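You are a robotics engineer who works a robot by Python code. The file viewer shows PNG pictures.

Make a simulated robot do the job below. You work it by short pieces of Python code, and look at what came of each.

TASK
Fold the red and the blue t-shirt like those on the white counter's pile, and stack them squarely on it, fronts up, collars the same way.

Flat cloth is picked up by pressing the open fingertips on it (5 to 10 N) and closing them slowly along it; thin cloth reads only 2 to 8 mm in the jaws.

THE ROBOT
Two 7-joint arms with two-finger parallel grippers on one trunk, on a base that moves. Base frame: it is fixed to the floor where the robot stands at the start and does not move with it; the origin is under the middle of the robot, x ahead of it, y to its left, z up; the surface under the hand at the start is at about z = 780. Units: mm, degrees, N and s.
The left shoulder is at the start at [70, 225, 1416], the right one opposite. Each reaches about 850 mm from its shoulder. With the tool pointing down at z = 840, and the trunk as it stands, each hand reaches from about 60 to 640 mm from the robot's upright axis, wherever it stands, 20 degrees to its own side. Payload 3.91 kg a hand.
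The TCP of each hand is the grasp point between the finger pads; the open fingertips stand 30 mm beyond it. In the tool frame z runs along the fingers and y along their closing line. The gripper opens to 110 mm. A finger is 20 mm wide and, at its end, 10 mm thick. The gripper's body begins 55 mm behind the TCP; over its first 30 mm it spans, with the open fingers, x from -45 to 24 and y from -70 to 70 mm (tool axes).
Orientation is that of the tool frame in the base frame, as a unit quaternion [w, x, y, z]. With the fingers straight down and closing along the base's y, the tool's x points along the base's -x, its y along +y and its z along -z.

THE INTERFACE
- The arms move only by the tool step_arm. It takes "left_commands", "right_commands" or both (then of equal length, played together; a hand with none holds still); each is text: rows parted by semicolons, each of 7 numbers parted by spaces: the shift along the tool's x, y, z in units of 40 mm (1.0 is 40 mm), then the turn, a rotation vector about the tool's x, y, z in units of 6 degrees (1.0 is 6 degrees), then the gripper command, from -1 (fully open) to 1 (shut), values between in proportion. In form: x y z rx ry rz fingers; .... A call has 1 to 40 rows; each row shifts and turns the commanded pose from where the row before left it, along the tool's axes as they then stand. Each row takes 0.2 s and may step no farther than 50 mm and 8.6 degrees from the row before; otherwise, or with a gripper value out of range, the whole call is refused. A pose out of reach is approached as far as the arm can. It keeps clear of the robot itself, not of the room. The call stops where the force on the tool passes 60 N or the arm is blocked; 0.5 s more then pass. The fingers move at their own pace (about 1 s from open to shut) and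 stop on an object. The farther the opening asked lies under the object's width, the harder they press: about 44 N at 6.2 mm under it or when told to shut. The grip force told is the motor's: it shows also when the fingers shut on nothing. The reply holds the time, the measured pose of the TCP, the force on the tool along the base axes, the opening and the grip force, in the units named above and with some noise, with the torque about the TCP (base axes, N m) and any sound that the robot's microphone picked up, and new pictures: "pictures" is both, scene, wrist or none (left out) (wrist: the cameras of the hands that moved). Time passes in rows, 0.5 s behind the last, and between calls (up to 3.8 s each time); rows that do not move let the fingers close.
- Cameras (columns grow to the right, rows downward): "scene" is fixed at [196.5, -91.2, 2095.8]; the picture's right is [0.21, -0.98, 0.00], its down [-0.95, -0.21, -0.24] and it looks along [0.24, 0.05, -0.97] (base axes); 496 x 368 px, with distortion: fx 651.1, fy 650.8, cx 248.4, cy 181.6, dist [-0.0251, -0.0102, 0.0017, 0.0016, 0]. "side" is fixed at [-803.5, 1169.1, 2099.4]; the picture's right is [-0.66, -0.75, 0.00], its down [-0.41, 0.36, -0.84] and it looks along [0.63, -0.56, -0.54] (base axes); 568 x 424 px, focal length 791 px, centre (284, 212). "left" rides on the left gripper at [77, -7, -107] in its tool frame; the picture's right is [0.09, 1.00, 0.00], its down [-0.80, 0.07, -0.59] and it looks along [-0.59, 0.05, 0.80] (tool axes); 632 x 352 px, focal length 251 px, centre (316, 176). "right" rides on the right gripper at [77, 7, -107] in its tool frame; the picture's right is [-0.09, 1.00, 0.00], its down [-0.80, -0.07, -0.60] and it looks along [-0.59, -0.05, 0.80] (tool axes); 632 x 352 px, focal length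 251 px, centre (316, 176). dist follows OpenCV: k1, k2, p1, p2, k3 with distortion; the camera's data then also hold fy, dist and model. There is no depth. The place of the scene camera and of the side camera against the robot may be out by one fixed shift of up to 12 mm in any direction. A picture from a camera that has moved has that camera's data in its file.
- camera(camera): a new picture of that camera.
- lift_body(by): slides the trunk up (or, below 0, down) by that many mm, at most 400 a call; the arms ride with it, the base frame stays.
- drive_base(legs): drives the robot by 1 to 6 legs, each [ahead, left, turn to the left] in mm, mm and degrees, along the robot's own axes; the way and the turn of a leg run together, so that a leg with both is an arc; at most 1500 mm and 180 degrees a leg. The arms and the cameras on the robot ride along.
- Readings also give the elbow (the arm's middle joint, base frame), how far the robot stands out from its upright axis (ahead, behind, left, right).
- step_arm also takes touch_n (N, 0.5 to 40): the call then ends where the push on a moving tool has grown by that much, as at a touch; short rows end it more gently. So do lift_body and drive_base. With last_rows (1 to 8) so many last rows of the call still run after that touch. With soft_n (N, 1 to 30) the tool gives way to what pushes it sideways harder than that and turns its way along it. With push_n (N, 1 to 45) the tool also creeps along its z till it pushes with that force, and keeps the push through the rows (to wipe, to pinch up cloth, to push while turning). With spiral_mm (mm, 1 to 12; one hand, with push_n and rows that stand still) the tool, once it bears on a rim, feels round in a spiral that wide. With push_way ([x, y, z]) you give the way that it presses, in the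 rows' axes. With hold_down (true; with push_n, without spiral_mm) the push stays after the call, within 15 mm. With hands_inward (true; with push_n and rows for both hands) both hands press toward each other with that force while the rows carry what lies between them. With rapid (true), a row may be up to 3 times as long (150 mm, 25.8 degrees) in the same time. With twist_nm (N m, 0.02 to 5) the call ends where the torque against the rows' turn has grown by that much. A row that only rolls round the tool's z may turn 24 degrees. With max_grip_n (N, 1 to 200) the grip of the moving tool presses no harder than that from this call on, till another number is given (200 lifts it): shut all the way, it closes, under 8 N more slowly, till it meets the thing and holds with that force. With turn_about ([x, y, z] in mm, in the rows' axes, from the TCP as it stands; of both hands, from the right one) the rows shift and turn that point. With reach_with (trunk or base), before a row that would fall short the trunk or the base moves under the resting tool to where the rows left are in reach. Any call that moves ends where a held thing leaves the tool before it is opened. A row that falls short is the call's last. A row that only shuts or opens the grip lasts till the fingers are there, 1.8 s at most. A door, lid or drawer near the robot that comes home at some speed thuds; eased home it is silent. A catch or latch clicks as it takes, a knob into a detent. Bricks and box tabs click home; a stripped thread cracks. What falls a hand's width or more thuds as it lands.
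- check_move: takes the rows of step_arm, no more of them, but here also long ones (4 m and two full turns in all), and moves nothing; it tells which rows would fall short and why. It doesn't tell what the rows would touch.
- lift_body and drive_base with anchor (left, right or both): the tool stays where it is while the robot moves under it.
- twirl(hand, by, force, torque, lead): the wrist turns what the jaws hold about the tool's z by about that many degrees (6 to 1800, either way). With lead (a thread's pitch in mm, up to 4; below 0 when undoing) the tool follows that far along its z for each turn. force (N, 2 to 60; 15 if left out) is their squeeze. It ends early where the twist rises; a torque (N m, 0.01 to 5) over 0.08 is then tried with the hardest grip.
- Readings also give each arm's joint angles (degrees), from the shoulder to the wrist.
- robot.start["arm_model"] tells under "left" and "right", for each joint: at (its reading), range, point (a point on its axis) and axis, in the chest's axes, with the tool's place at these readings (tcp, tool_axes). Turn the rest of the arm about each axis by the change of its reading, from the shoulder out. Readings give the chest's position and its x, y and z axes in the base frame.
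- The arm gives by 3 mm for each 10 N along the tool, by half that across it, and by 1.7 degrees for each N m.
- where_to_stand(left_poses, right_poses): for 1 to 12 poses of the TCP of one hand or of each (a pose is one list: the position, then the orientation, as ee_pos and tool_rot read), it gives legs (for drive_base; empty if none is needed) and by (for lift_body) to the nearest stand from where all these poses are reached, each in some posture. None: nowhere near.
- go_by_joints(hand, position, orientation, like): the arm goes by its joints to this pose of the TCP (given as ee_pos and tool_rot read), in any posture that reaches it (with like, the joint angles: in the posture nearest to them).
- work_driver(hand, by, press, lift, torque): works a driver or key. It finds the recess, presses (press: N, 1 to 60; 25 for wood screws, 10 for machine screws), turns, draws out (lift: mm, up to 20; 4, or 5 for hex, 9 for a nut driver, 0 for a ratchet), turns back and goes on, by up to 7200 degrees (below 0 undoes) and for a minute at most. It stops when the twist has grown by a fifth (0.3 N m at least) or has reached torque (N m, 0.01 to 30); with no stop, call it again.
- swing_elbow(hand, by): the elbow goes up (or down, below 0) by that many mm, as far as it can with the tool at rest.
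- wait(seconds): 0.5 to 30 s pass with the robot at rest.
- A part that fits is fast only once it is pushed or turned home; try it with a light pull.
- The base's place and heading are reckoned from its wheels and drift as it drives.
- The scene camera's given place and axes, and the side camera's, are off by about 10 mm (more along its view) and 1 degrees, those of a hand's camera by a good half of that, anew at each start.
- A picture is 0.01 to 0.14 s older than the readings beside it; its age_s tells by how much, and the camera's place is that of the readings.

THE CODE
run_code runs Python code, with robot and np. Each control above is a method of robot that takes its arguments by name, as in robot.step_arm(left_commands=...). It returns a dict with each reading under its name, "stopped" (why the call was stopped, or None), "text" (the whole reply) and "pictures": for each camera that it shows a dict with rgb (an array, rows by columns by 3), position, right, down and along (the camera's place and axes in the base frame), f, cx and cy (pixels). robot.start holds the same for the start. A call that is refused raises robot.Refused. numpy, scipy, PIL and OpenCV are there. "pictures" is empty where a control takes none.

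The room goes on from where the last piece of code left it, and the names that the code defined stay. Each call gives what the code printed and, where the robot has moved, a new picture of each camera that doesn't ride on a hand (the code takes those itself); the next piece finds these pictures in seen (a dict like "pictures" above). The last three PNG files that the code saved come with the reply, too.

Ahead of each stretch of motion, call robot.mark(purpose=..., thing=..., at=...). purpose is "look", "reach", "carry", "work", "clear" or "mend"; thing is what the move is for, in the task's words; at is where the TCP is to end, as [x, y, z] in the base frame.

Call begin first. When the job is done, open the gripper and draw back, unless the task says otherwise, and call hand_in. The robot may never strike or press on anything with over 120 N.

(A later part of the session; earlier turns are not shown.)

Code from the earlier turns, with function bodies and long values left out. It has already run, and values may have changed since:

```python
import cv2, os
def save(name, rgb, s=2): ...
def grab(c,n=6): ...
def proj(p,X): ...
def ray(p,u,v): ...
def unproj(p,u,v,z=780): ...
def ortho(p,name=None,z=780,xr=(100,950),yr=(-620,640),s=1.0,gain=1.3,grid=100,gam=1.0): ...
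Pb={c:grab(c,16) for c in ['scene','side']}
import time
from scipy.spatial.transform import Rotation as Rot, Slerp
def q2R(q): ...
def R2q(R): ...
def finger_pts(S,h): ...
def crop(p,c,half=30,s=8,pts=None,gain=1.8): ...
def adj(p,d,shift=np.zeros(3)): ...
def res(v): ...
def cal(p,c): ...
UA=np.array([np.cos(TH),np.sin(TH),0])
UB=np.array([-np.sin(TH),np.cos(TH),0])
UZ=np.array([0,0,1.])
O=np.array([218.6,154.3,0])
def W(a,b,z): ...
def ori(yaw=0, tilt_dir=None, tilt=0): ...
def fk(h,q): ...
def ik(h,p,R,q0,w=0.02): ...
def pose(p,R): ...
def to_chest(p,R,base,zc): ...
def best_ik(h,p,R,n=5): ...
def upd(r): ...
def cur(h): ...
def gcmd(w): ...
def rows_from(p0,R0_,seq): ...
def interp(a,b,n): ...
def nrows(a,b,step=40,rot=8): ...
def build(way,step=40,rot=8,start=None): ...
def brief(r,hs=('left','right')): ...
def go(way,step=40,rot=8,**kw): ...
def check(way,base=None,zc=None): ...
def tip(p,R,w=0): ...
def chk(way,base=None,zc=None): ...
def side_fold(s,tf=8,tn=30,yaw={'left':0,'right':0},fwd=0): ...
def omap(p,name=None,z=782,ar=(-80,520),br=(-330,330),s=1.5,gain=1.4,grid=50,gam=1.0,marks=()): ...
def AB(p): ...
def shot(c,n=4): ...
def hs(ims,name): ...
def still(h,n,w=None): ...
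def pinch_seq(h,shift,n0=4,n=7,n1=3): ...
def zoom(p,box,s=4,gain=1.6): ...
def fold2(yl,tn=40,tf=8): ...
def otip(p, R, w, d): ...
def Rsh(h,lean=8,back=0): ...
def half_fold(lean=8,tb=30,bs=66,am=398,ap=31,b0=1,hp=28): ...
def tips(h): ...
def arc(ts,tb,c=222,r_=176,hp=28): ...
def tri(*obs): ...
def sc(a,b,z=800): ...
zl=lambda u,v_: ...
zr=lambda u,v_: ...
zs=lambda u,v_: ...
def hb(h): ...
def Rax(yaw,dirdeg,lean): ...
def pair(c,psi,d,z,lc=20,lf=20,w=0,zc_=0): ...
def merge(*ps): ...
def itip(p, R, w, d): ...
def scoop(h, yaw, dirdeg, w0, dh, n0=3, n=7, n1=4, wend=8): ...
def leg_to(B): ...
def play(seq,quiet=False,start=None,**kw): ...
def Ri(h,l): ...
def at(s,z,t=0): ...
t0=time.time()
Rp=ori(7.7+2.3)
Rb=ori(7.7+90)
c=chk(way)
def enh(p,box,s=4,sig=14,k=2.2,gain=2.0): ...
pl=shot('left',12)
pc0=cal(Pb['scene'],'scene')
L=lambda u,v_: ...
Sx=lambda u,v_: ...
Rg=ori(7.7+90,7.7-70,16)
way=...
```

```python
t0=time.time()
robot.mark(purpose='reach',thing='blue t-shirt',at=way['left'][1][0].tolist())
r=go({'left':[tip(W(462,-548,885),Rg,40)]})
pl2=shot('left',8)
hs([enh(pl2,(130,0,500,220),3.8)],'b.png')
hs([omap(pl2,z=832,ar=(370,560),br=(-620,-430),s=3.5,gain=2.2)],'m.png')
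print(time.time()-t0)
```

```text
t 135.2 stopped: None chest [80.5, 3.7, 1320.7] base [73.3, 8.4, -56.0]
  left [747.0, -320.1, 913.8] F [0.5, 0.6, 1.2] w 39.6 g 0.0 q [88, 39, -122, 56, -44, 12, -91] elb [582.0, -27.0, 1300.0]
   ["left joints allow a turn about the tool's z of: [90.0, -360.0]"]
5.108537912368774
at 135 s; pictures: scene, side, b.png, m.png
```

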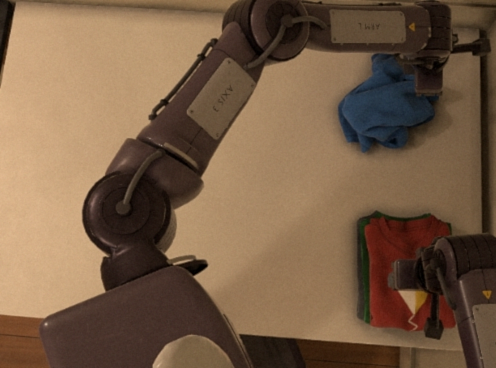

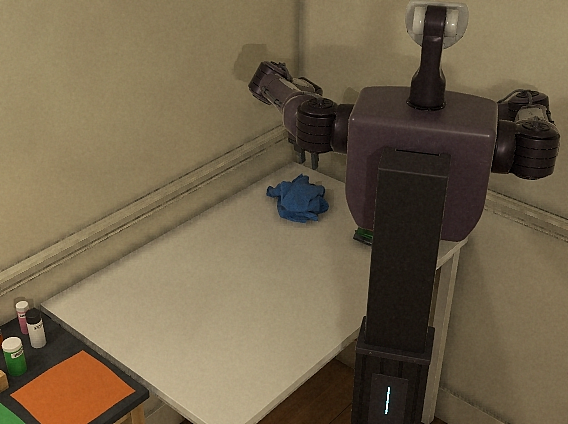

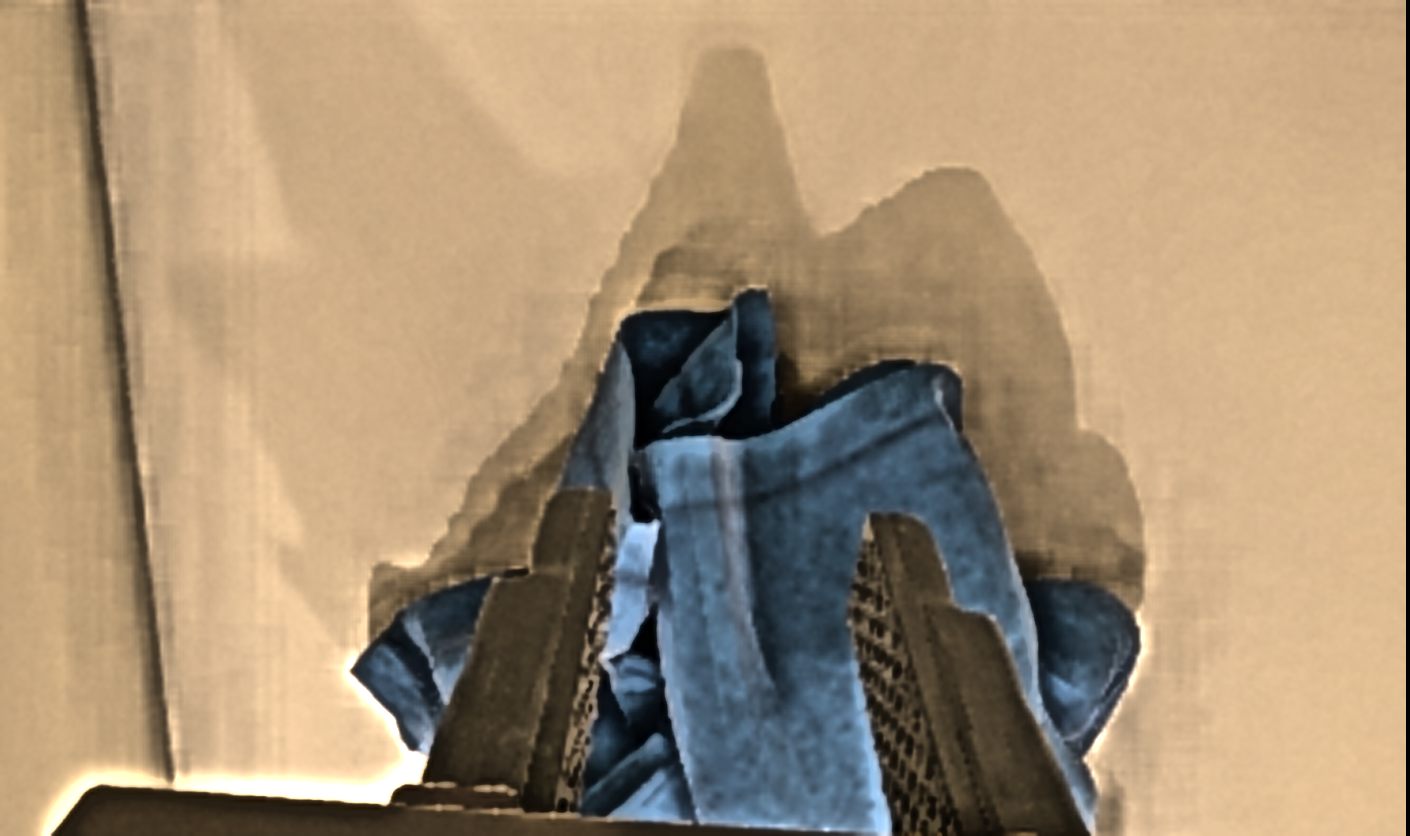

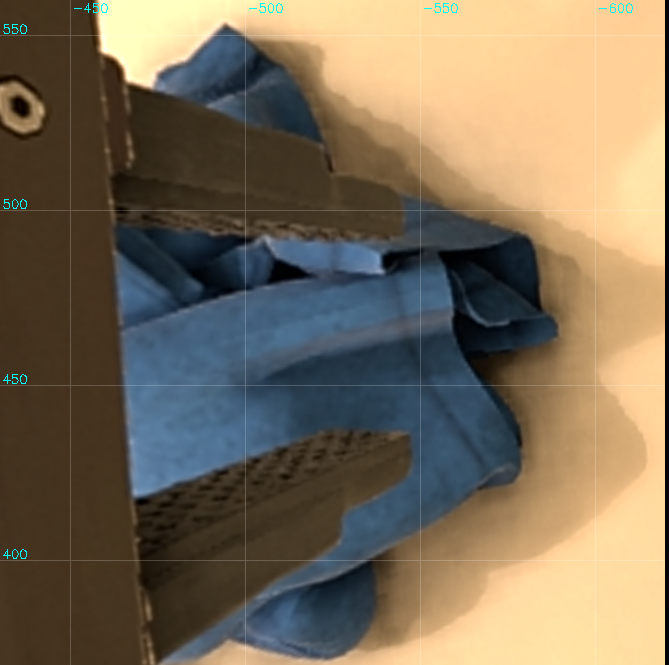

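```python
t0=time.time()
robot.mark(purpose='reach',thing='blue t-shirt',at=W(470,-540,848).tolist())
r=go({'left':[tip(W(470,-546,852),Rg,36),tip(W(471,-548,818),Rg,36)]},step=15,quiet=True)
a=zoom(shot('left'),(180,0,450,220),2.6,gain=2.2)
r=play({'left':[(*cur('left'),0)]*2})
b=zoom(shot('left'),(180,0,450,220),2.6,gain=2.2)
hs([a,b],'w.png')
robot.mark(purpose='carry',thing='blue t-shirt',at=W(400,-380,1300).tolist())
r=go({'left':[tip(W(460,-510,930),Rg,0)]},step=30)
hs([zoom(shot('left'),(130,0,500,220),2.4,gain=2.2),zoom(shot('side',8),(240,120,350,235),5,gain=2)],'b.png')
print(time.time()-t0)
```

```text
t 139.6 stopped: None chest [80.2, 3.5, 1320.7] base [73.3, 8.4, -56.0]
  left [754.9, -318.4, 847.6] F [1.0, 0.3, 0.9] w 4.0 g 44.5 q [77, 32, -123, 42, -37, 15, -92] elb [563.0, -52.0, 1253.0]
   ["left joints allow a turn about the tool's z of: [100.0, -360.0]"]
t 141.0 stopped: None chest [80.4, 3.9, 1320.7] base [73.3, 8.4, -56.0]
  left [738.8, -281.0, 959.3] F [-0.6, -0.1, -0.5] w 4.0 g 44.0 q [95, 50, -121, 71, -50, 7, -92] elb [597.0, 32.0, 1329.0]
   ["left joints allow a turn about the tool's z of: [90.0, -290.0]"]
25.140244722366333
at 141 s; pictures: scene, side, w.png, b.png
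```

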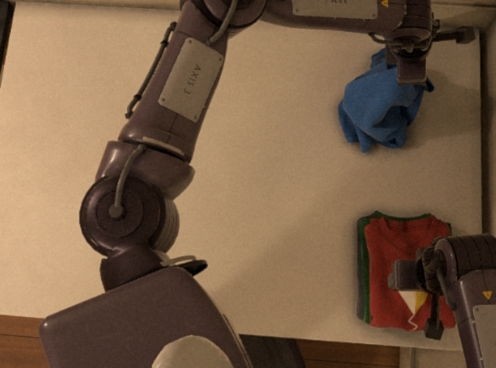

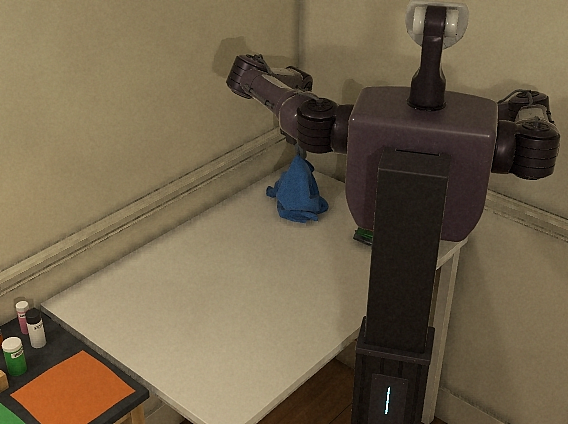

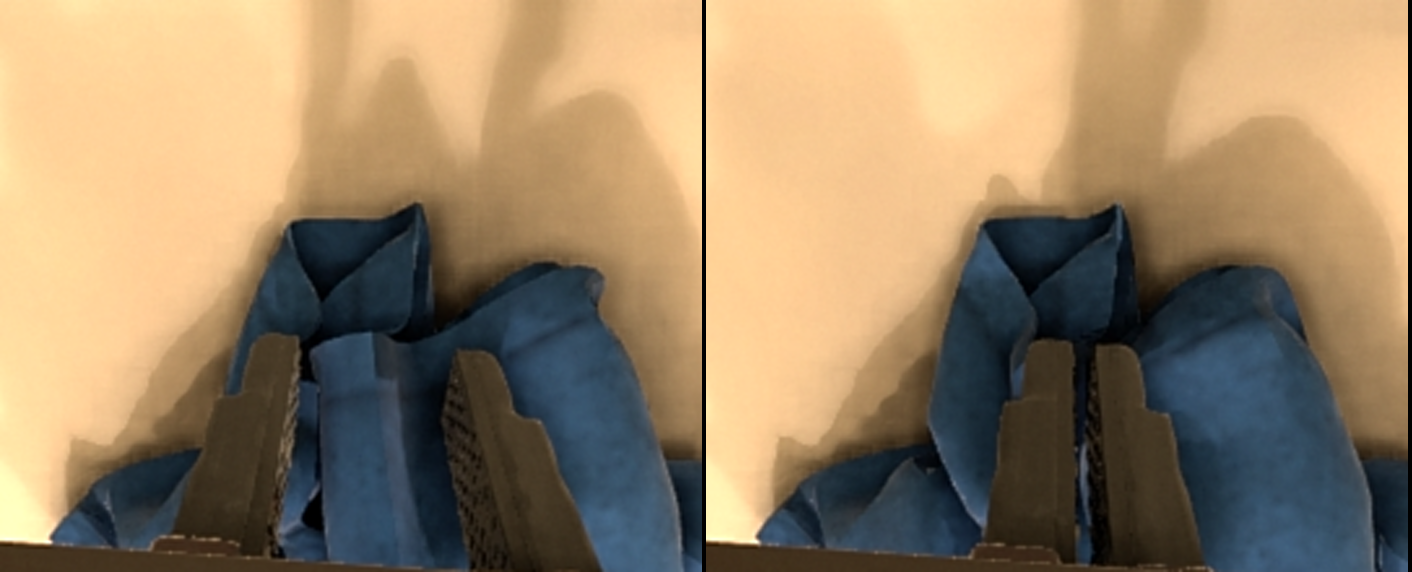

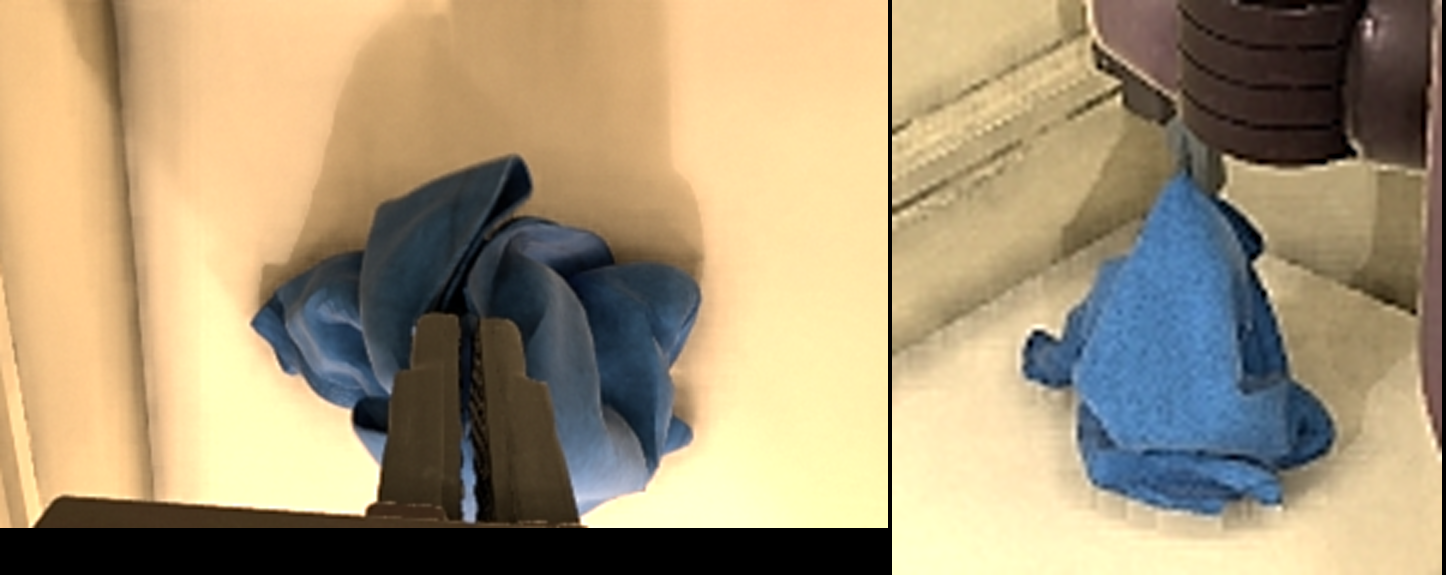

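```python
t0=time.time()
robot.mark(purpose='carry',thing='blue t-shirt',at=W(285,180,1440).tolist())
r=upd(robot.lift_body(by=100))
way={'left':[tip(W(410,-480,1220),ori(7.7+70,7.7-62,35),0),tip(W(340,-470,1380),ori(7.7+60,7.7-62,55),0),tip(W(270,-470,1440),ori(7.7+60,7.7-62,60),0)]}
c=chk(way); print(c)
if c.startswith('every'):
    r=go(way,step=40)
    a=zoom(shot('side'),(220,0,400,260),3,gain=1.6)
    B1=(*W(-215,-10,0)[:2],7.7)
    r=upd(robot.drive_base(legs=[leg_to(B1)])); brief(r)
    hs([a,zoom(shot('side',8),(100,0,330,300),3,gain=1.6)],'b.png')
    hs([zoom(shot(h),(0,0,632,352),1.2) for h in('left','right')],'w.png')
print(tips('left'),tips('right'),time.time()-t0)
```

```text
every row is in reach
t 147.1 stopped: None chest [79.2, 4.3, 1419.3] base [73.3, 8.4, -56.0]
  left [531.2, -256.1, 1455.2] F [-0.2, 0.6, -2.5] w 3.6 g 43.4 q [150, 64, -105, 136, -81, -12, -76] elb [561.0, 158.0, 1544.0]
   ["left joints allow a turn about the tool's z of: [90.0, -250.0]"]
t 151.1 stopped: None chest [11.3, 118.0, 1419.3] base [7.7, 115.5, 8.1]
  left [443.2, 410.2, 1455.3] F [-0.2, -1.2, -1.3] w 3.6 g 43.5 q [150, 64, -105, 136, -81, -12, -76] elb [85.0, 618.0, 1544.0]
  right [453.1, 212.5, 1028.0] F [1.2, -0.1, 0.2] w 69.8 g 0.1 q [82, 5, -103, 78, -75, -6, 97] elb [403.0, -60.0, 1371.0]
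[ 282.8  224.5 1440.2] [240.3  26.  998. ] 45.189507246017456
at 153 s; pictures: scene, side, b.png, w.png
```

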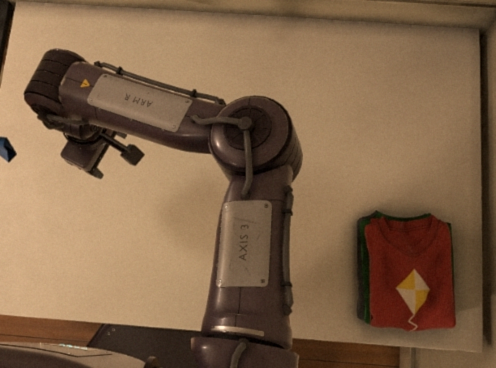

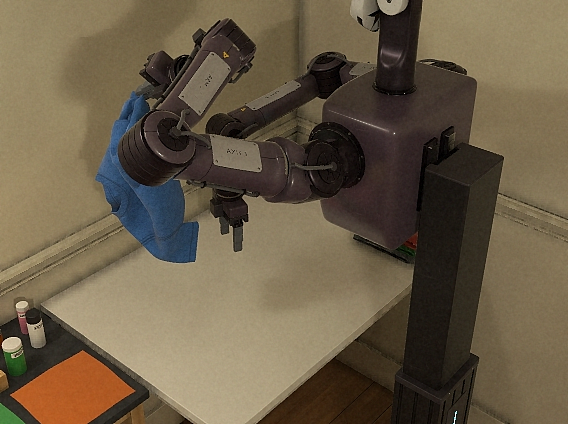

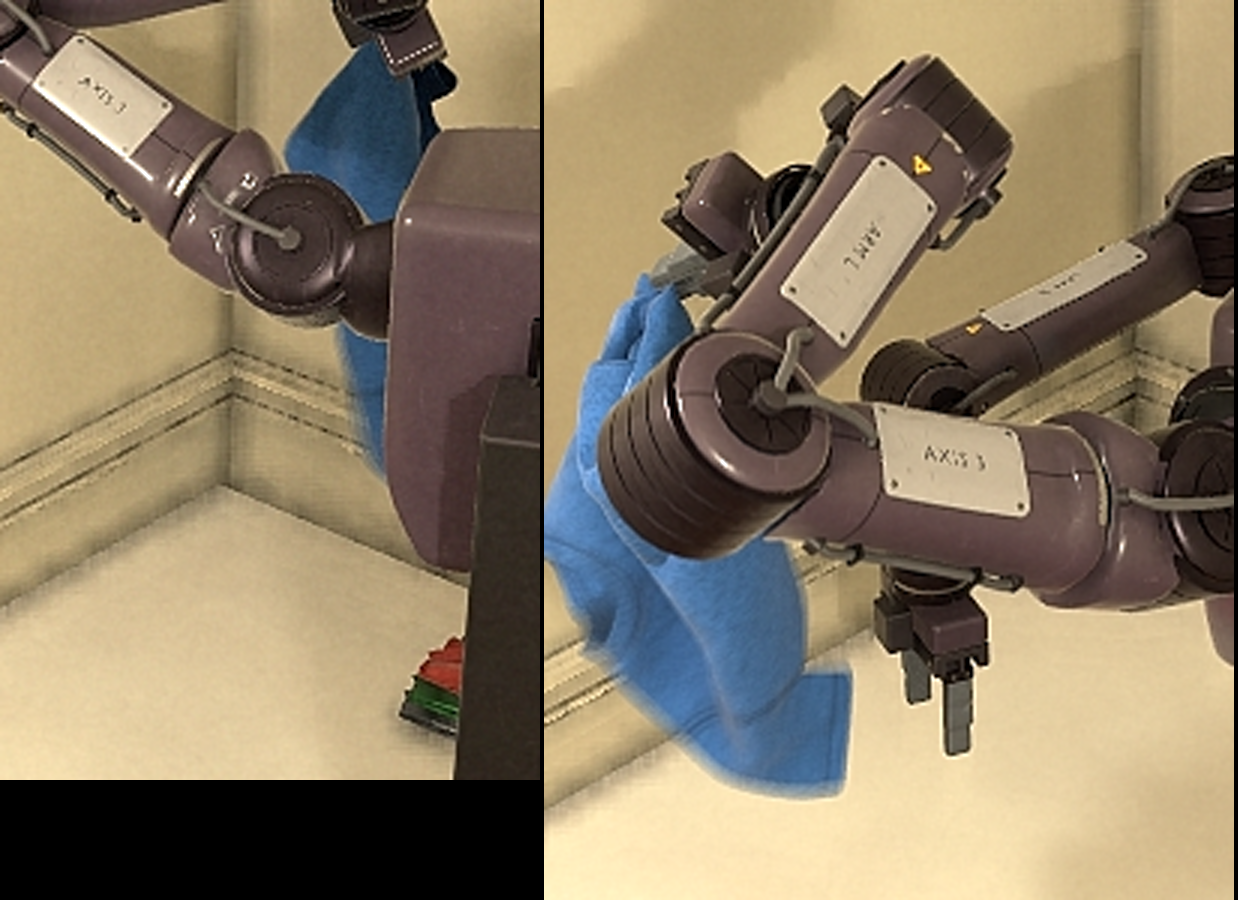

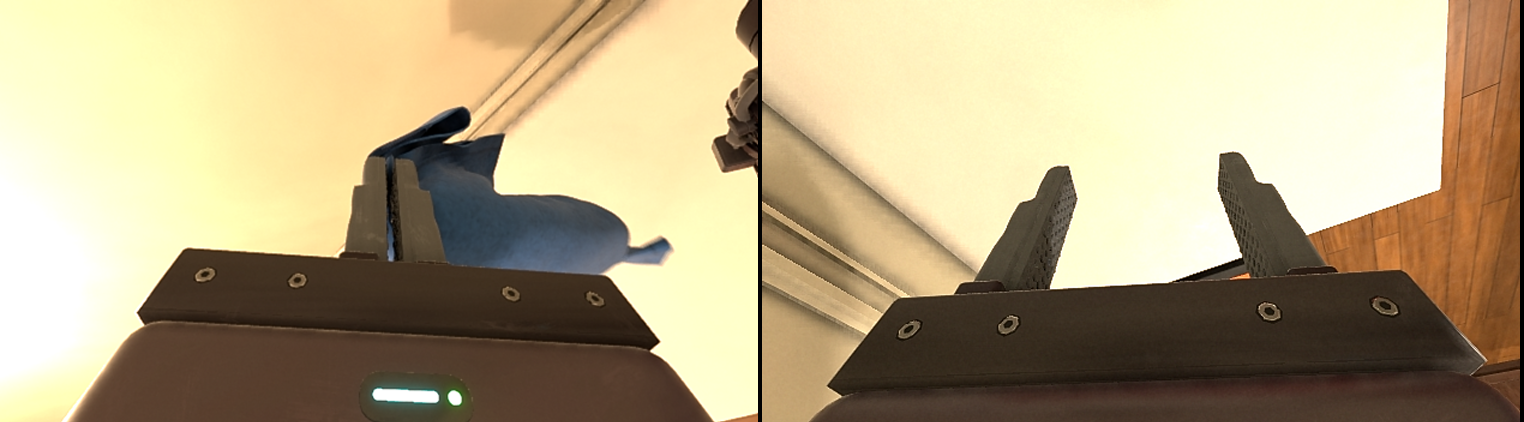

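```python
t0=time.time()
def Rzx(z,x):
    z=np.array(z,float); z/=np.linalg.norm(z); x=np.array(x,float); x=x-z*(x@z); x/=np.linalg.norm(x)
    return Rot.from_matrix(np.stack([x,np.cross(z,x),z],1))
def V(a,b,z): return a*UA+b*UB+z*UZ
print('left axes',[AB(O+cur('left')[1].apply(e)).round(2) for e in np.eye(3)])
print('right axes',[AB(O+cur('right')[1].apply(e)).round(2) for e in np.eye(3)])
Rl=Rot.from_euler('z',-65,degrees=True)*cur('left')[1]
print('new left',[AB(O+Rl.apply(e)).round(2) for e in np.eye(3)])
for zt,xt in ((V(0.2,1,-0.15),V(-1,0,0)),(V(0.8,1,-0.15),V(1,0,0))):
    Rr=Rzx(zt,xt)
    way={'left':[tip(W(300,170,1420),Slerp([0,1],Rot.concatenate([cur('left')[1],Rl]))(0.5),0),tip(W(320,70,1390),Rl,0)],
     'right':[tip(W(200,-170,1050),Slerp([0,1],Rot.concatenate([cur('right')[1],Rr]))(0.5),70),tip(W(200,-170,1150),Rr,70)]}
    print(chk(way))
```

```text
left axes [array([ 0.3 , -0.84,  0.45]), array([-0.41, -0.54, -0.74]), array([ 0.86,  0.03, -0.5 ])]
right axes [array([-0.4 , -0.92,  0.  ]), array([-0.92,  0.4 , -0.01]), array([ 0.  , -0.01, -1.  ])]
new left [array([-0.64, -0.62,  0.45]), array([-0.66,  0.14, -0.74]), array([ 0.4 , -0.77, -0.5 ])]
every row is in reach
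every row is in reach
at 155 s; pictures: scene, side
```

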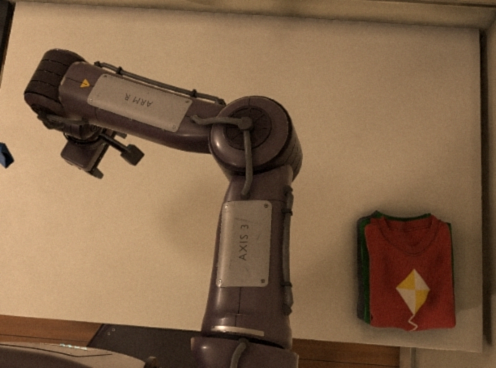

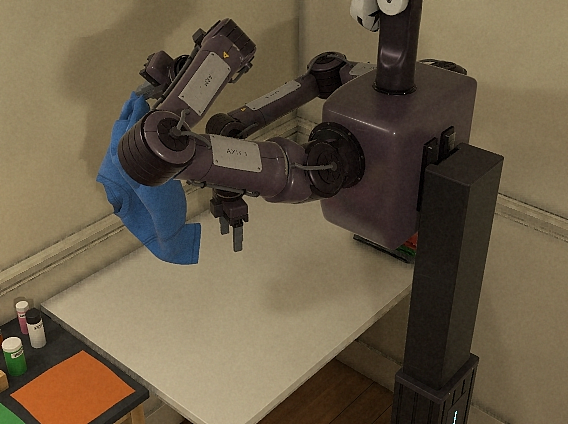

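```python
t0=time.time()
def mid(Ra,Rb,t=0.5): return Slerp([0,1],Rot.concatenate([Ra,Rb]))(t)
Rl=Rzx(V(0.8,-0.3,-0.5),UZ); Rr=Rzx(V(0.2,1,-0.1),V(-1,0,0))
way={'left':[tip(W(300,190,1425),mid(cur('left')[1],Rl),0),tip(W(330,80,1390),Rl,0)],
     'right':[tip(W(220,-160,1060),mid(cur('right')[1],Rr),70),tip(W(210,-170,1150),Rr,70)]}
c=chk(way); print(c)
if c.startswith('every'):
    robot.mark(purpose='carry',thing='blue t-shirt',at=way['left'][-1][0].tolist())
    r=go(way,step=35)
    r=upd(robot.wait(seconds=1.0))
    pl,pr,pc,ps=shot('left',2),shot('right',3),shot('scene',3),shot('side',3)
    hs([np.rot90(zoom(pr,(0,0,632,260),1.6,gain=1.7),-1 if (pr['right'][2]<0) else 1),zoom(ps,(120,50,340,330),3.6,gain=1.7)],'b.png')
    hs([zoom(pl,(100,0,530,230),1.8,gain=1.6),zoom(pc,(0,0,250,220),2.6,gain=2)],'w.png')
print(time.time()-t0)
```

```text
every row is in reach
t 158.7 stopped: None chest [11.6, 114.6, 1419.5] base [7.7, 115.6, 8.1]
  left [510.1, 284.0, 1404.4] F [0.1, -2.1, -0.4] w 3.6 g 43.6 q [131, 53, -104, 129, -56, -19, -34] elb [161.0, 595.0, 1544.0]
  right [447.9, -16.6, 1151.6] F [-1.0, 1.8, -1.6] w 69.8 g 0.2 q [37, 82, -76, 108, 2, 51, 142] elb [192.0, -383.0, 1373.0]
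   ["left joints allow a turn about the tool's z of: [140.0, -210.0]", "right joints allow a turn about the tool's z of: [30.0, -320.0]"]
20.54112148284912
at 160 s; pictures: scene, side, b.png, w.png
```

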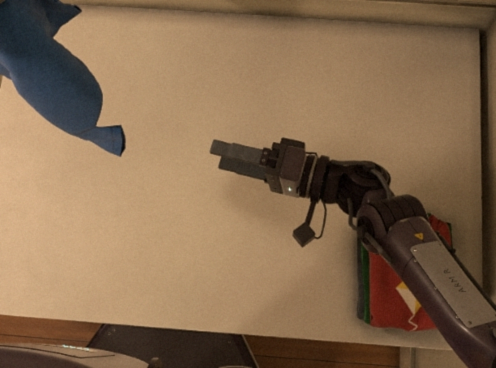

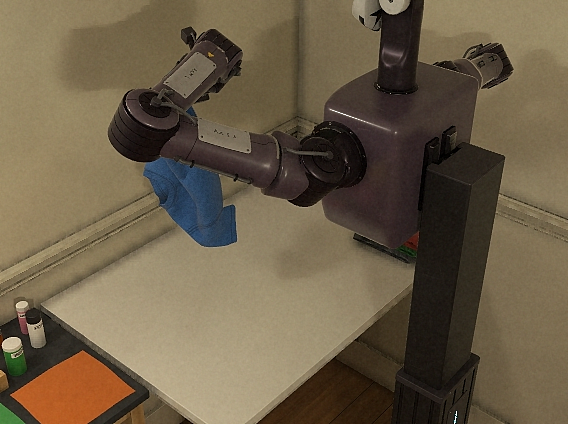

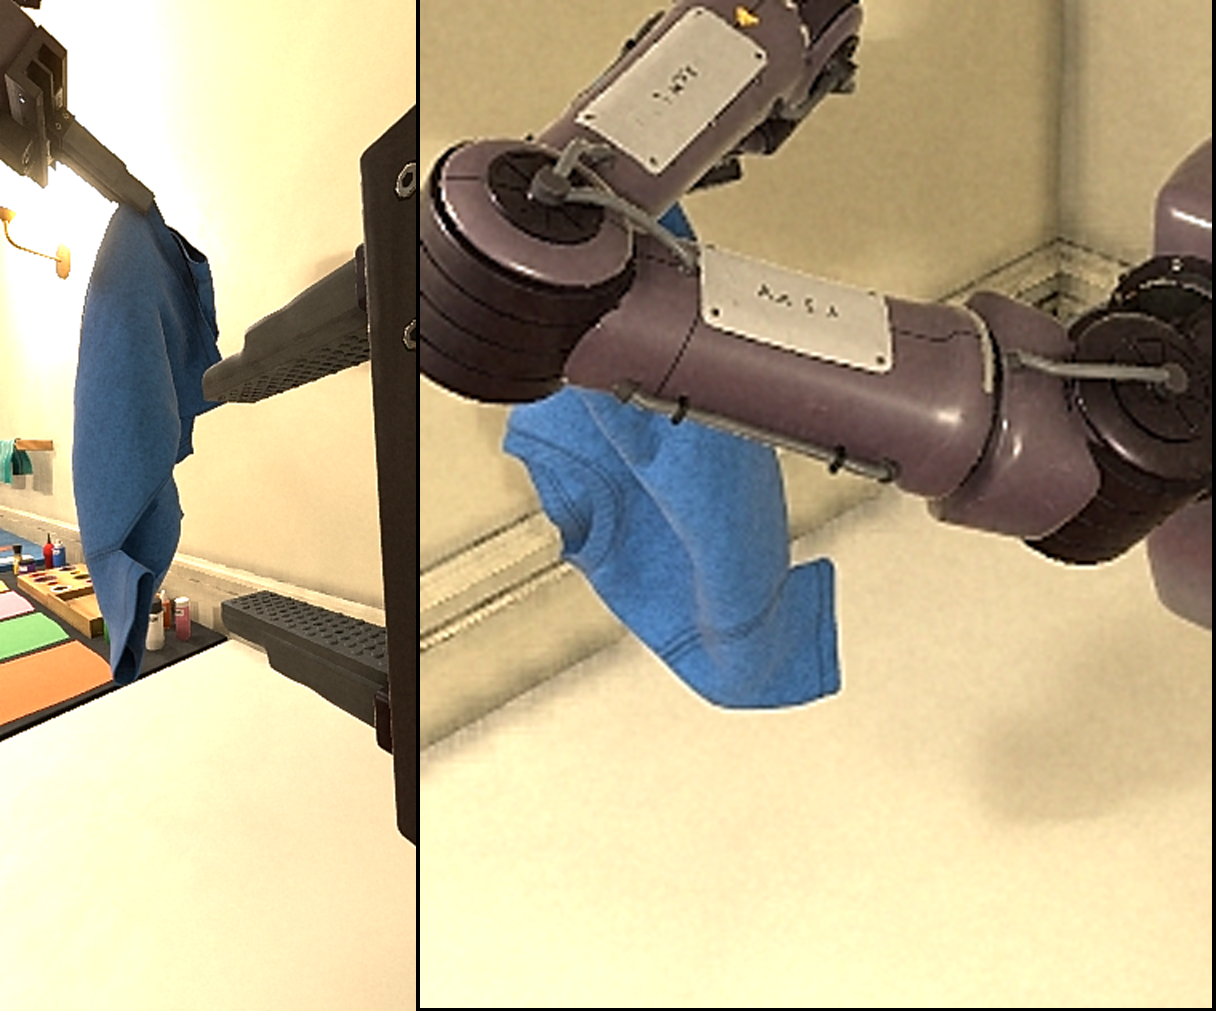

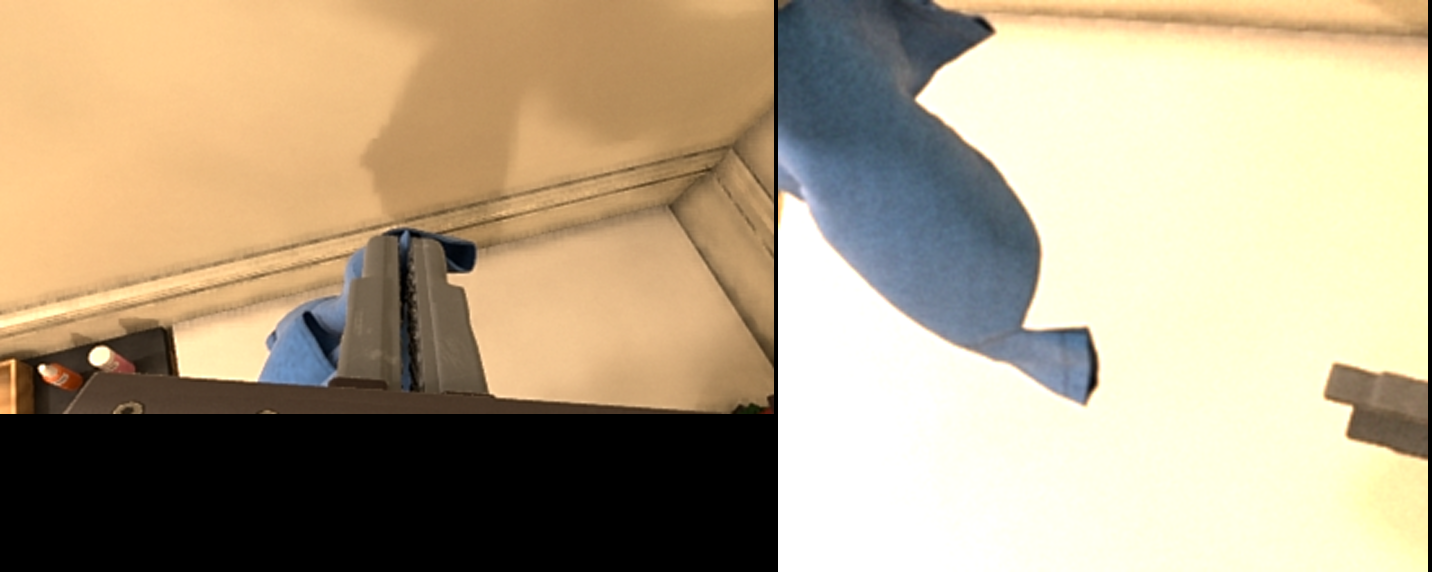

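```python
pr,pc,ps=shot('right',6),shot('scene',6),shot('side',6)
rr=np.rot90(enh(pr,(100,0,460,170),3.0,gain=1.6,k=1.5),-1 if (pr['right'][2]<0) else 1)
hs([rr,enh(ps,(130,150,250,260),7,gain=1.5,k=1.5)],'b.png'); print(pr['right'].round(2),rr.shape)
Rr_=lambda u,v_:(pr,(v_+.5)/1.6-.5,260-(u+.5)/1.6-.5)
Sd=lambda u,v_:(ps,120+(u-420+.5)/3.6-.5,50+(v_+.5)/3.6-.5)
Sc=lambda u,v_:(pc,(u-778+.5)/2.6-.5,(v_+.5)/2.6-.5)
print('cuff top corner',tri(Sd(838,692),Rr_(125,683),Sc(1085,403)))
print('cuff low corner',tri(Sd(833,560),Rr_(150,572),Sc(1088,328)))
print('armpit',tri(Sd(790,570),Rr_(120,550),Sc(1025,328)))
print('collar tip',tri(Sd(565,558),Rr_(182,515)))
print('collar tip2',tri(Sd(505,450),Rr_(190,455)))
print('corner',tri(Rr_(205,262),Sc(992,28)),tri(Rr_(222,400),Sc(992,28)))
```

```text
[0.08 0.09 0.99] (1080, 510, 3)
cuff top corner (array([ 230.7,  -37. , 1123.4]), [135.5, 156.0, 32.4])
cuff low corner (array([ 277.6,  -32. , 1124.9]), [58.8, 82.3, 32.4])
armpit (array([ 295.7,  -12. , 1113.7]), [54.8, 100.4, 59.0])
collar tip (array([ 418.8,   95. , 1092.7]), [30.0, 30.0])
collar tip2 (array([ 453.7,   96.1, 1079.8]), [45.0, 45.0])
corner (array([592.7, 239.2, 670.5]), [81.8, 81.8]) (array([470.2, 142.5, 970.2]), [53.3, 53.3])
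at 162 s; pictures: b.png
```

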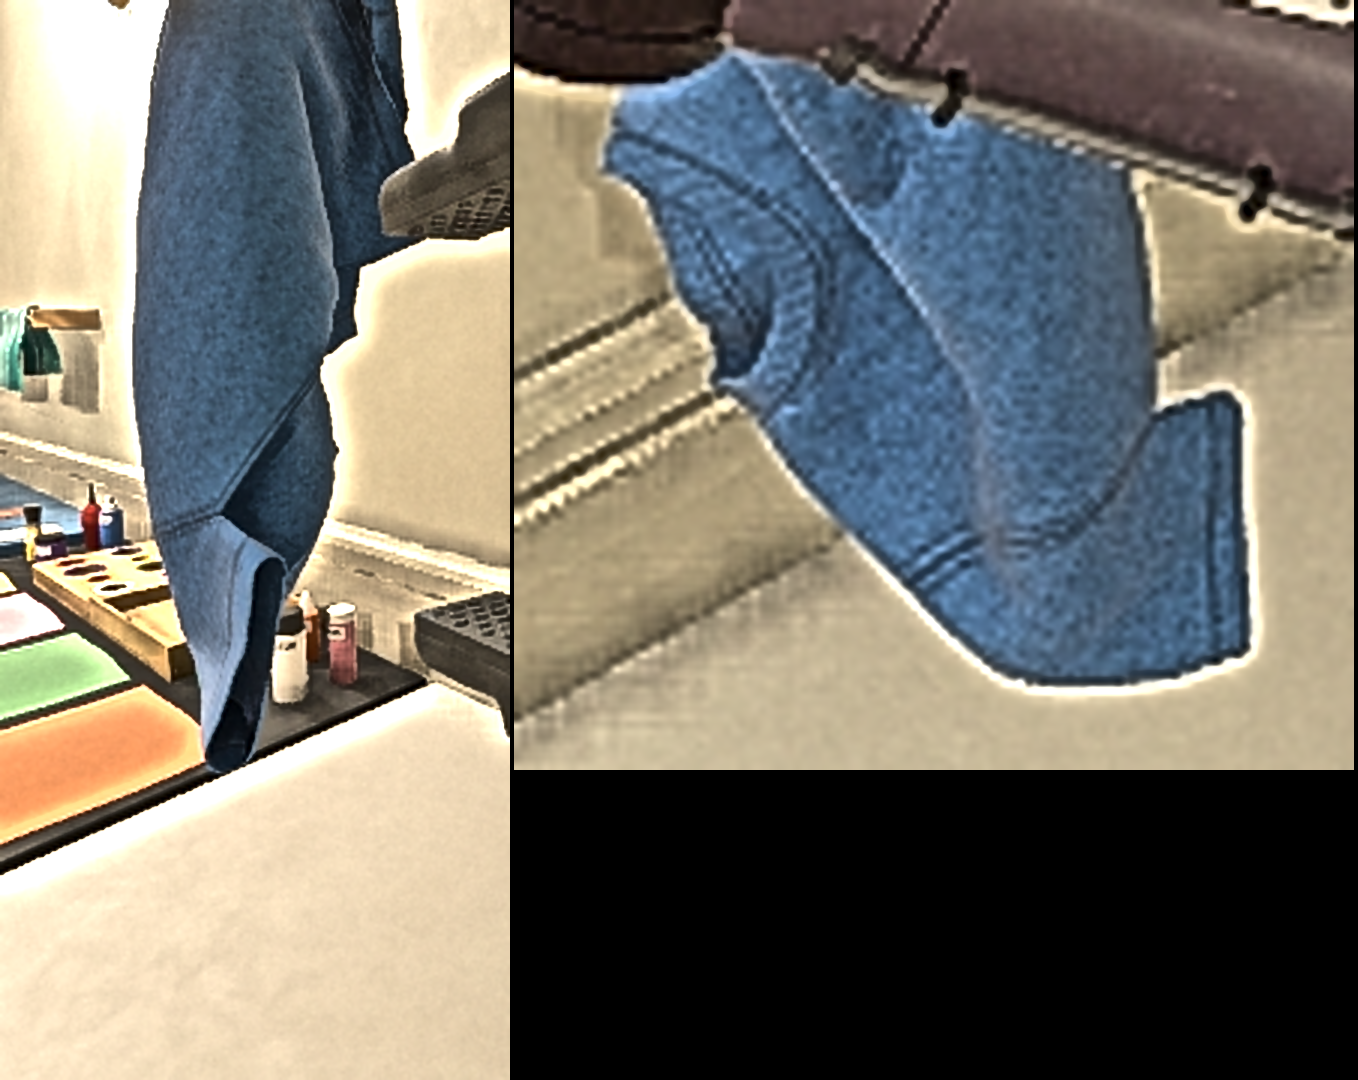

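```python
R2=lambda u,v_:(pr,460-(v_+.5)/3-.5,(u+.5)/3-.5)
S2=lambda u,v_:(ps,130+(u-514+.5)/7-.5,150+(v_+.5)/7-.5)
print('cuff top corner',tri(S2(1250,655),R2(228,768),Sc(1085,403)))
print('cuff low corner',tri(S2(1235,395),R2(280,557),Sc(1088,328)))
print('armpit',tri(S2(1155,412),R2(220,513),Sc(1025,328)))
print('collar tip',tri(S2(714,385),R2(338,455)))
print('collar tip2',tri(S2(605,165),R2(356,333)))
Rr_=lambda u,v_:(pr,632-(v_+.5)/1.6-.5,(u+.5)/1.6-.5)
print('corner',tri(Rr_(205,262),Sc(992,28)),tri(Rr_(222,400),Sc(992,28)),tri(Rr_(215,340),Sc(992,28)))
# shoulder seam end: along the side camera's ray
d=ray(*S2(912,588))
for z in range(900,1040,15):
    X=ps['position']+d*(z-ps['position'][2])/d[2]; u,v_=proj(pr,X); print(AB(X).round(),'in right crop',round(v_*3),round((460-u)*3))
```

```text
cuff top corner (array([245.5,  15.3, 983.4]), [3.8, 4.5, 2.8])
cuff low corner (array([ 266.4,   -2.1, 1074.7]), [4.1, 2.4, 2.7])
armpit (array([ 261.6,   36.7, 1087.6]), [1.8, 2.1, 0.8])
collar tip (array([ 382.7,  127.6, 1090.6]), [2.0, 2.0])
collar tip2 (array([ 410.8,  142.1, 1169.9]), [0.2, 0.2])
corner (array([ 336.8,    5.6, 1327. ]), [0.3, 0.3]) (array([ 387.7,   42.6, 1222.9]), [4.4, 4.4]) (array([ 363.3,   24.6, 1273.2]), [2.2, 2.2])
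[452. -15. 900.] in right crop 578 779
[435.  -1. 915.] in right crop 542 759
[419.  14. 930.] in right crop 505 738
[402.  28. 945.] in right crop 468 716
[385.  43. 960.] in right crop 430 694
[369.  57. 975.] in right crop 391 672
[352.  72. 990.] in right crop 351 649
[ 335.   86. 1005.] in right crop 310 626
[ 319.  101. 1020.] in right crop 269 602
[ 302.  115. 1035.] in right crop 227 578
at 162 s; pictures: none, as the robot has not moved
```

```python
t0=time.time()
print([AB(O+cur('left')[1].apply(e)).round(2) for e in np.eye(3)])
y0=AB(O+cur('left')[1].apply([0,1,0])); ang0=np.degrees(np.arctan2(y0[1],y0[0])); print(ang0)
yaw=7.7+(ang0-90)+70     # yaw of ori() whose closing line is turned by +70
Rr=ori(7.7+90,97.7,10)
way={'left':[tip(W(390,40,1300),ori(yaw-35,7.7-15,45),0),tip(W(440,10,1210),ori(yaw,7.7-15,28),0)],
     'right':[tip(W(220,-230,1090),mid(cur('right')[1],Rr),50),tip(W(260,-250,1000),Rr,40)]}
lay={'left':[tip(W(330,10,1070),ori(yaw,7.7-15,20),0),tip(W(190,10,930),ori(yaw,7.7,10),0),tip(W(30,10,825),ori(yaw,7.7,10),0)]}
lay['right']=[way['right'][-1]]*3
c=chk({h:way[h]+lay[h] for h in way}); print(c)
if c.startswith('every'):
    robot.mark(purpose='work',thing='blue t-shirt',at=lay['left'][-1][0].tolist())
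    r=go(way,step=25,rot=6)
    pl,pr,pc,ps=shot('left',2),shot('right',3),shot('scene',3),shot('side',3)
    hs([zoom(pr,(0,0,632,260),1.1,gain=1.7),zoom(ps,(140,120,320,330),3.6,gain=1.7)],'b.png')
    hs([zoom(pc,(0,0,300,260),2.6,gain=2)],'w.png')
print(time.time()-t0)
```

```text
[array([ 0.47, -0.18,  0.86]), array([-0.35, -0.94, -0.  ]), array([ 0.81, -0.3 , -0.51])]
-110.50748275218311
every row is in reach
t 166.0 stopped: None chest [14.6, 114.2, 1419.6] base [7.7, 115.6, 8.1]
  left [639.5, 224.7, 1236.9] F [-0.8, 0.0, 0.4] w 3.2 g 44.1 q [106, 16, -103, 77, -65, -4, 21] elb [316.0, 452.0, 1494.0]
  right [510.6, -63.4, 1030.5] F [1.0, 0.5, 0.4] w 40.7 g 0.1 q [84, 55, -106, 97, -63, 2, 41] elb [327.0, -304.0, 1396.0]
   ["left joints allow a turn about the tool's z of: [220.0, -160.0]", "right joints allow a turn about the tool's z of: [130.0, -220.0]"]
20.422804355621338
at 167 s; pictures: scene, side, b.png, w.png
```

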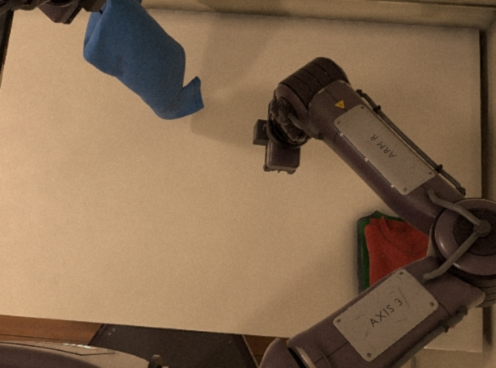

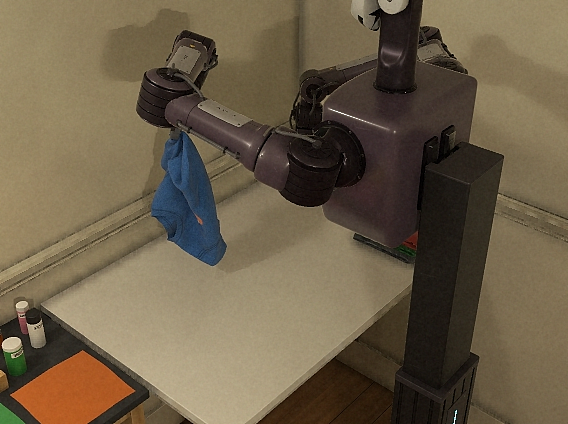

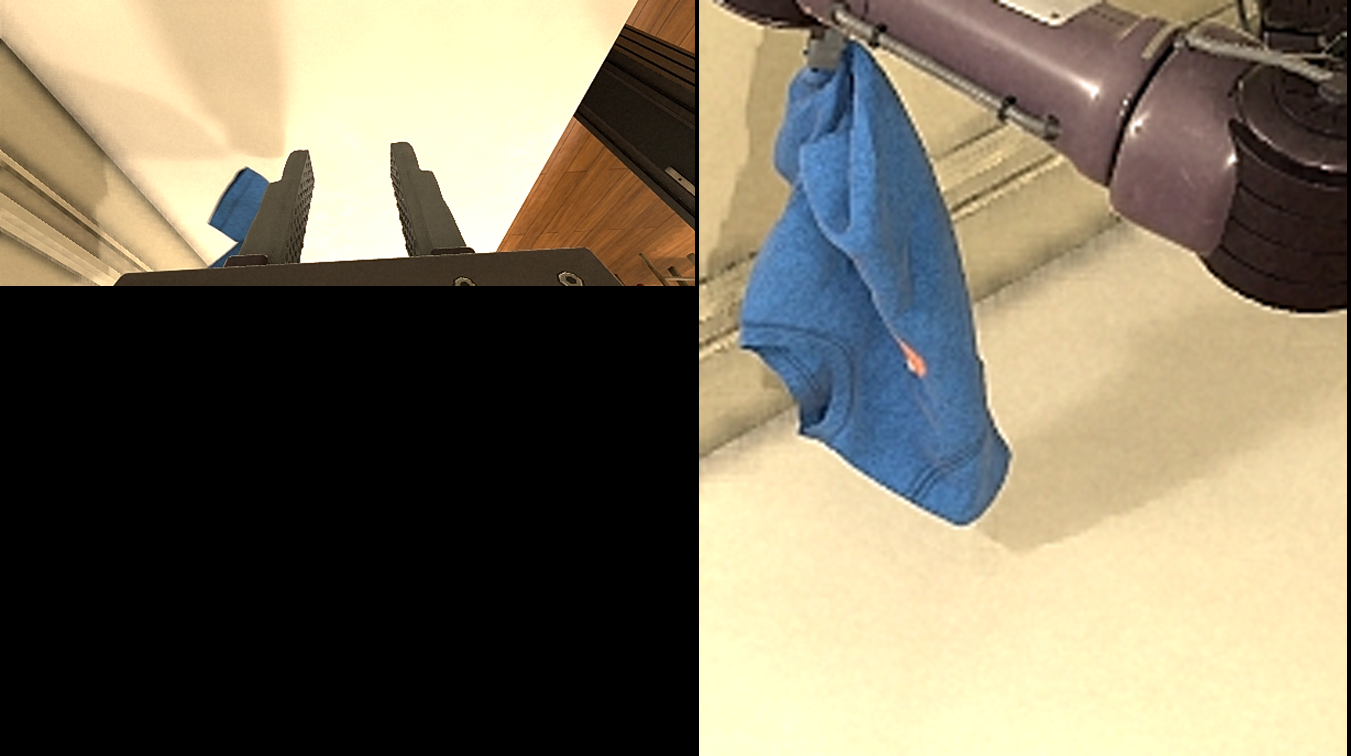

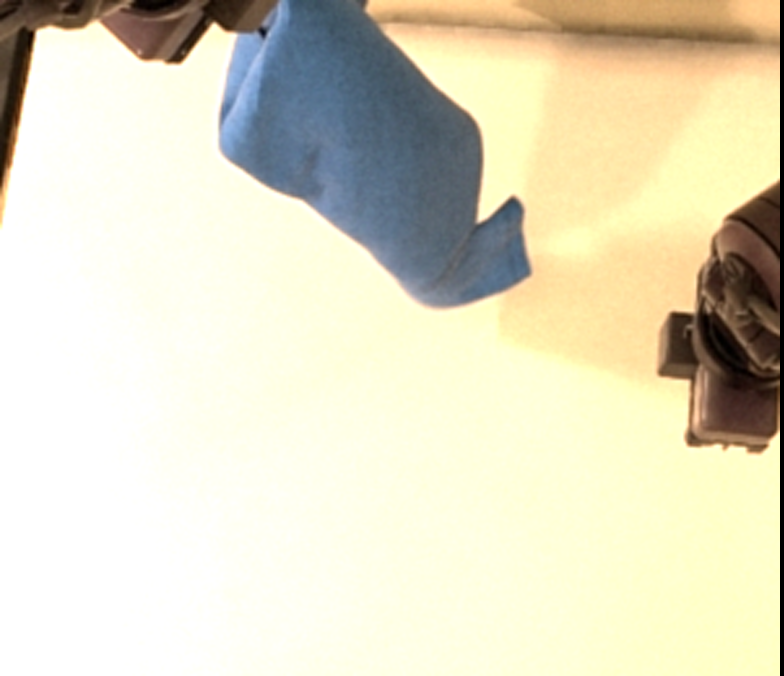

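```python
S3=lambda u,v_:(ps,140+(u-699+.5)/3.6-.5,120+(v_+.5)/3.6-.5)
for nm,uv,z in(('tip1',(800,432),905),('tip2',(742,346),980),('seam',(912,498),832),('low',(965,524),805),('print',(915,362),935)):
    print(nm,AB(unproj(*S3(*uv),z)).round())
print('low',tri(S3(965,524),(pc,440/2.6,307/2.6)))
print('cuff',tri((pr,246/1.1,167/1.1),(pc,531/2.6,272/2.6)),tri((pr,209/1.1,222/1.1),(pc,517/2.6,197/2.6)))
```

```text
tip1 [463.  42. 905.]
tip2 [490.  66. 980.]
seam [417. -23. 832.]
low [391. -51. 805.]
print [433. -48. 935.]
low (array([374.8, -37.7, 820. ]), [1.3, 1.3])
cuff (array([ 408.5, -107.8,  824.8]), [2.6, 2.6]) (array([ 433.4, -102. ,  913.5]), [2.5, 2.5])
at 167 s; pictures: none, as the robot has not moved
```

```python
t0=time.time()
lay={'left':[tip(W(465,-55,1195),ori(yaw,7.7-25,32),0),tip(W(400,-45,1120),ori(yaw,7.7-20,26),0),tip(W(290,-15,1015),ori(yaw,7.7-15,18),0),tip(W(170,15,915),ori(yaw,7.7,12),0),tip(W(40,45,835),ori(yaw,7.7,12),0)]}
c=chk(lay); print(c)
if c.startswith('every'):
    robot.mark(purpose='work',thing='blue t-shirt',at=lay['left'][-1][0].tolist())
    r=go(lay,step=30,rot=6)
    pl,pr,pc,ps=shot('left',2),shot('right',3),shot('scene',5),shot('side',5)
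    hs([omap(pc,z=790,ar=(-60,560),br=(-330,330),s=1.2,gain=1.9),zoom(ps,(150,210,350,380),3.6,gain=1.7)],'b.png')
    hs([zoom(pl,(0,0,632,260),1.1,gain=1.7),zoom(pr,(0,0,632,260),1.1,gain=1.7)],'w.png')
print(time.time()-t0)
```

```text
every row is in reach
t 174.5 stopped: None chest [12.3, 113.9, 1418.7] base [7.7, 115.6, 8.1]
  left [246.6, 201.8, 864.0] F [-0.4, 0.2, 1.9] w 3.2 g 44.6 q [62, 14, -129, 104, -48, -48, 43] elb [288.0, 442.0, 1272.0]
   ["left joints allow a turn about the tool's z of: [230.0, -320.0]"]
31.142439603805542
at 175 s; pictures: scene, side, b.png, w.png
```

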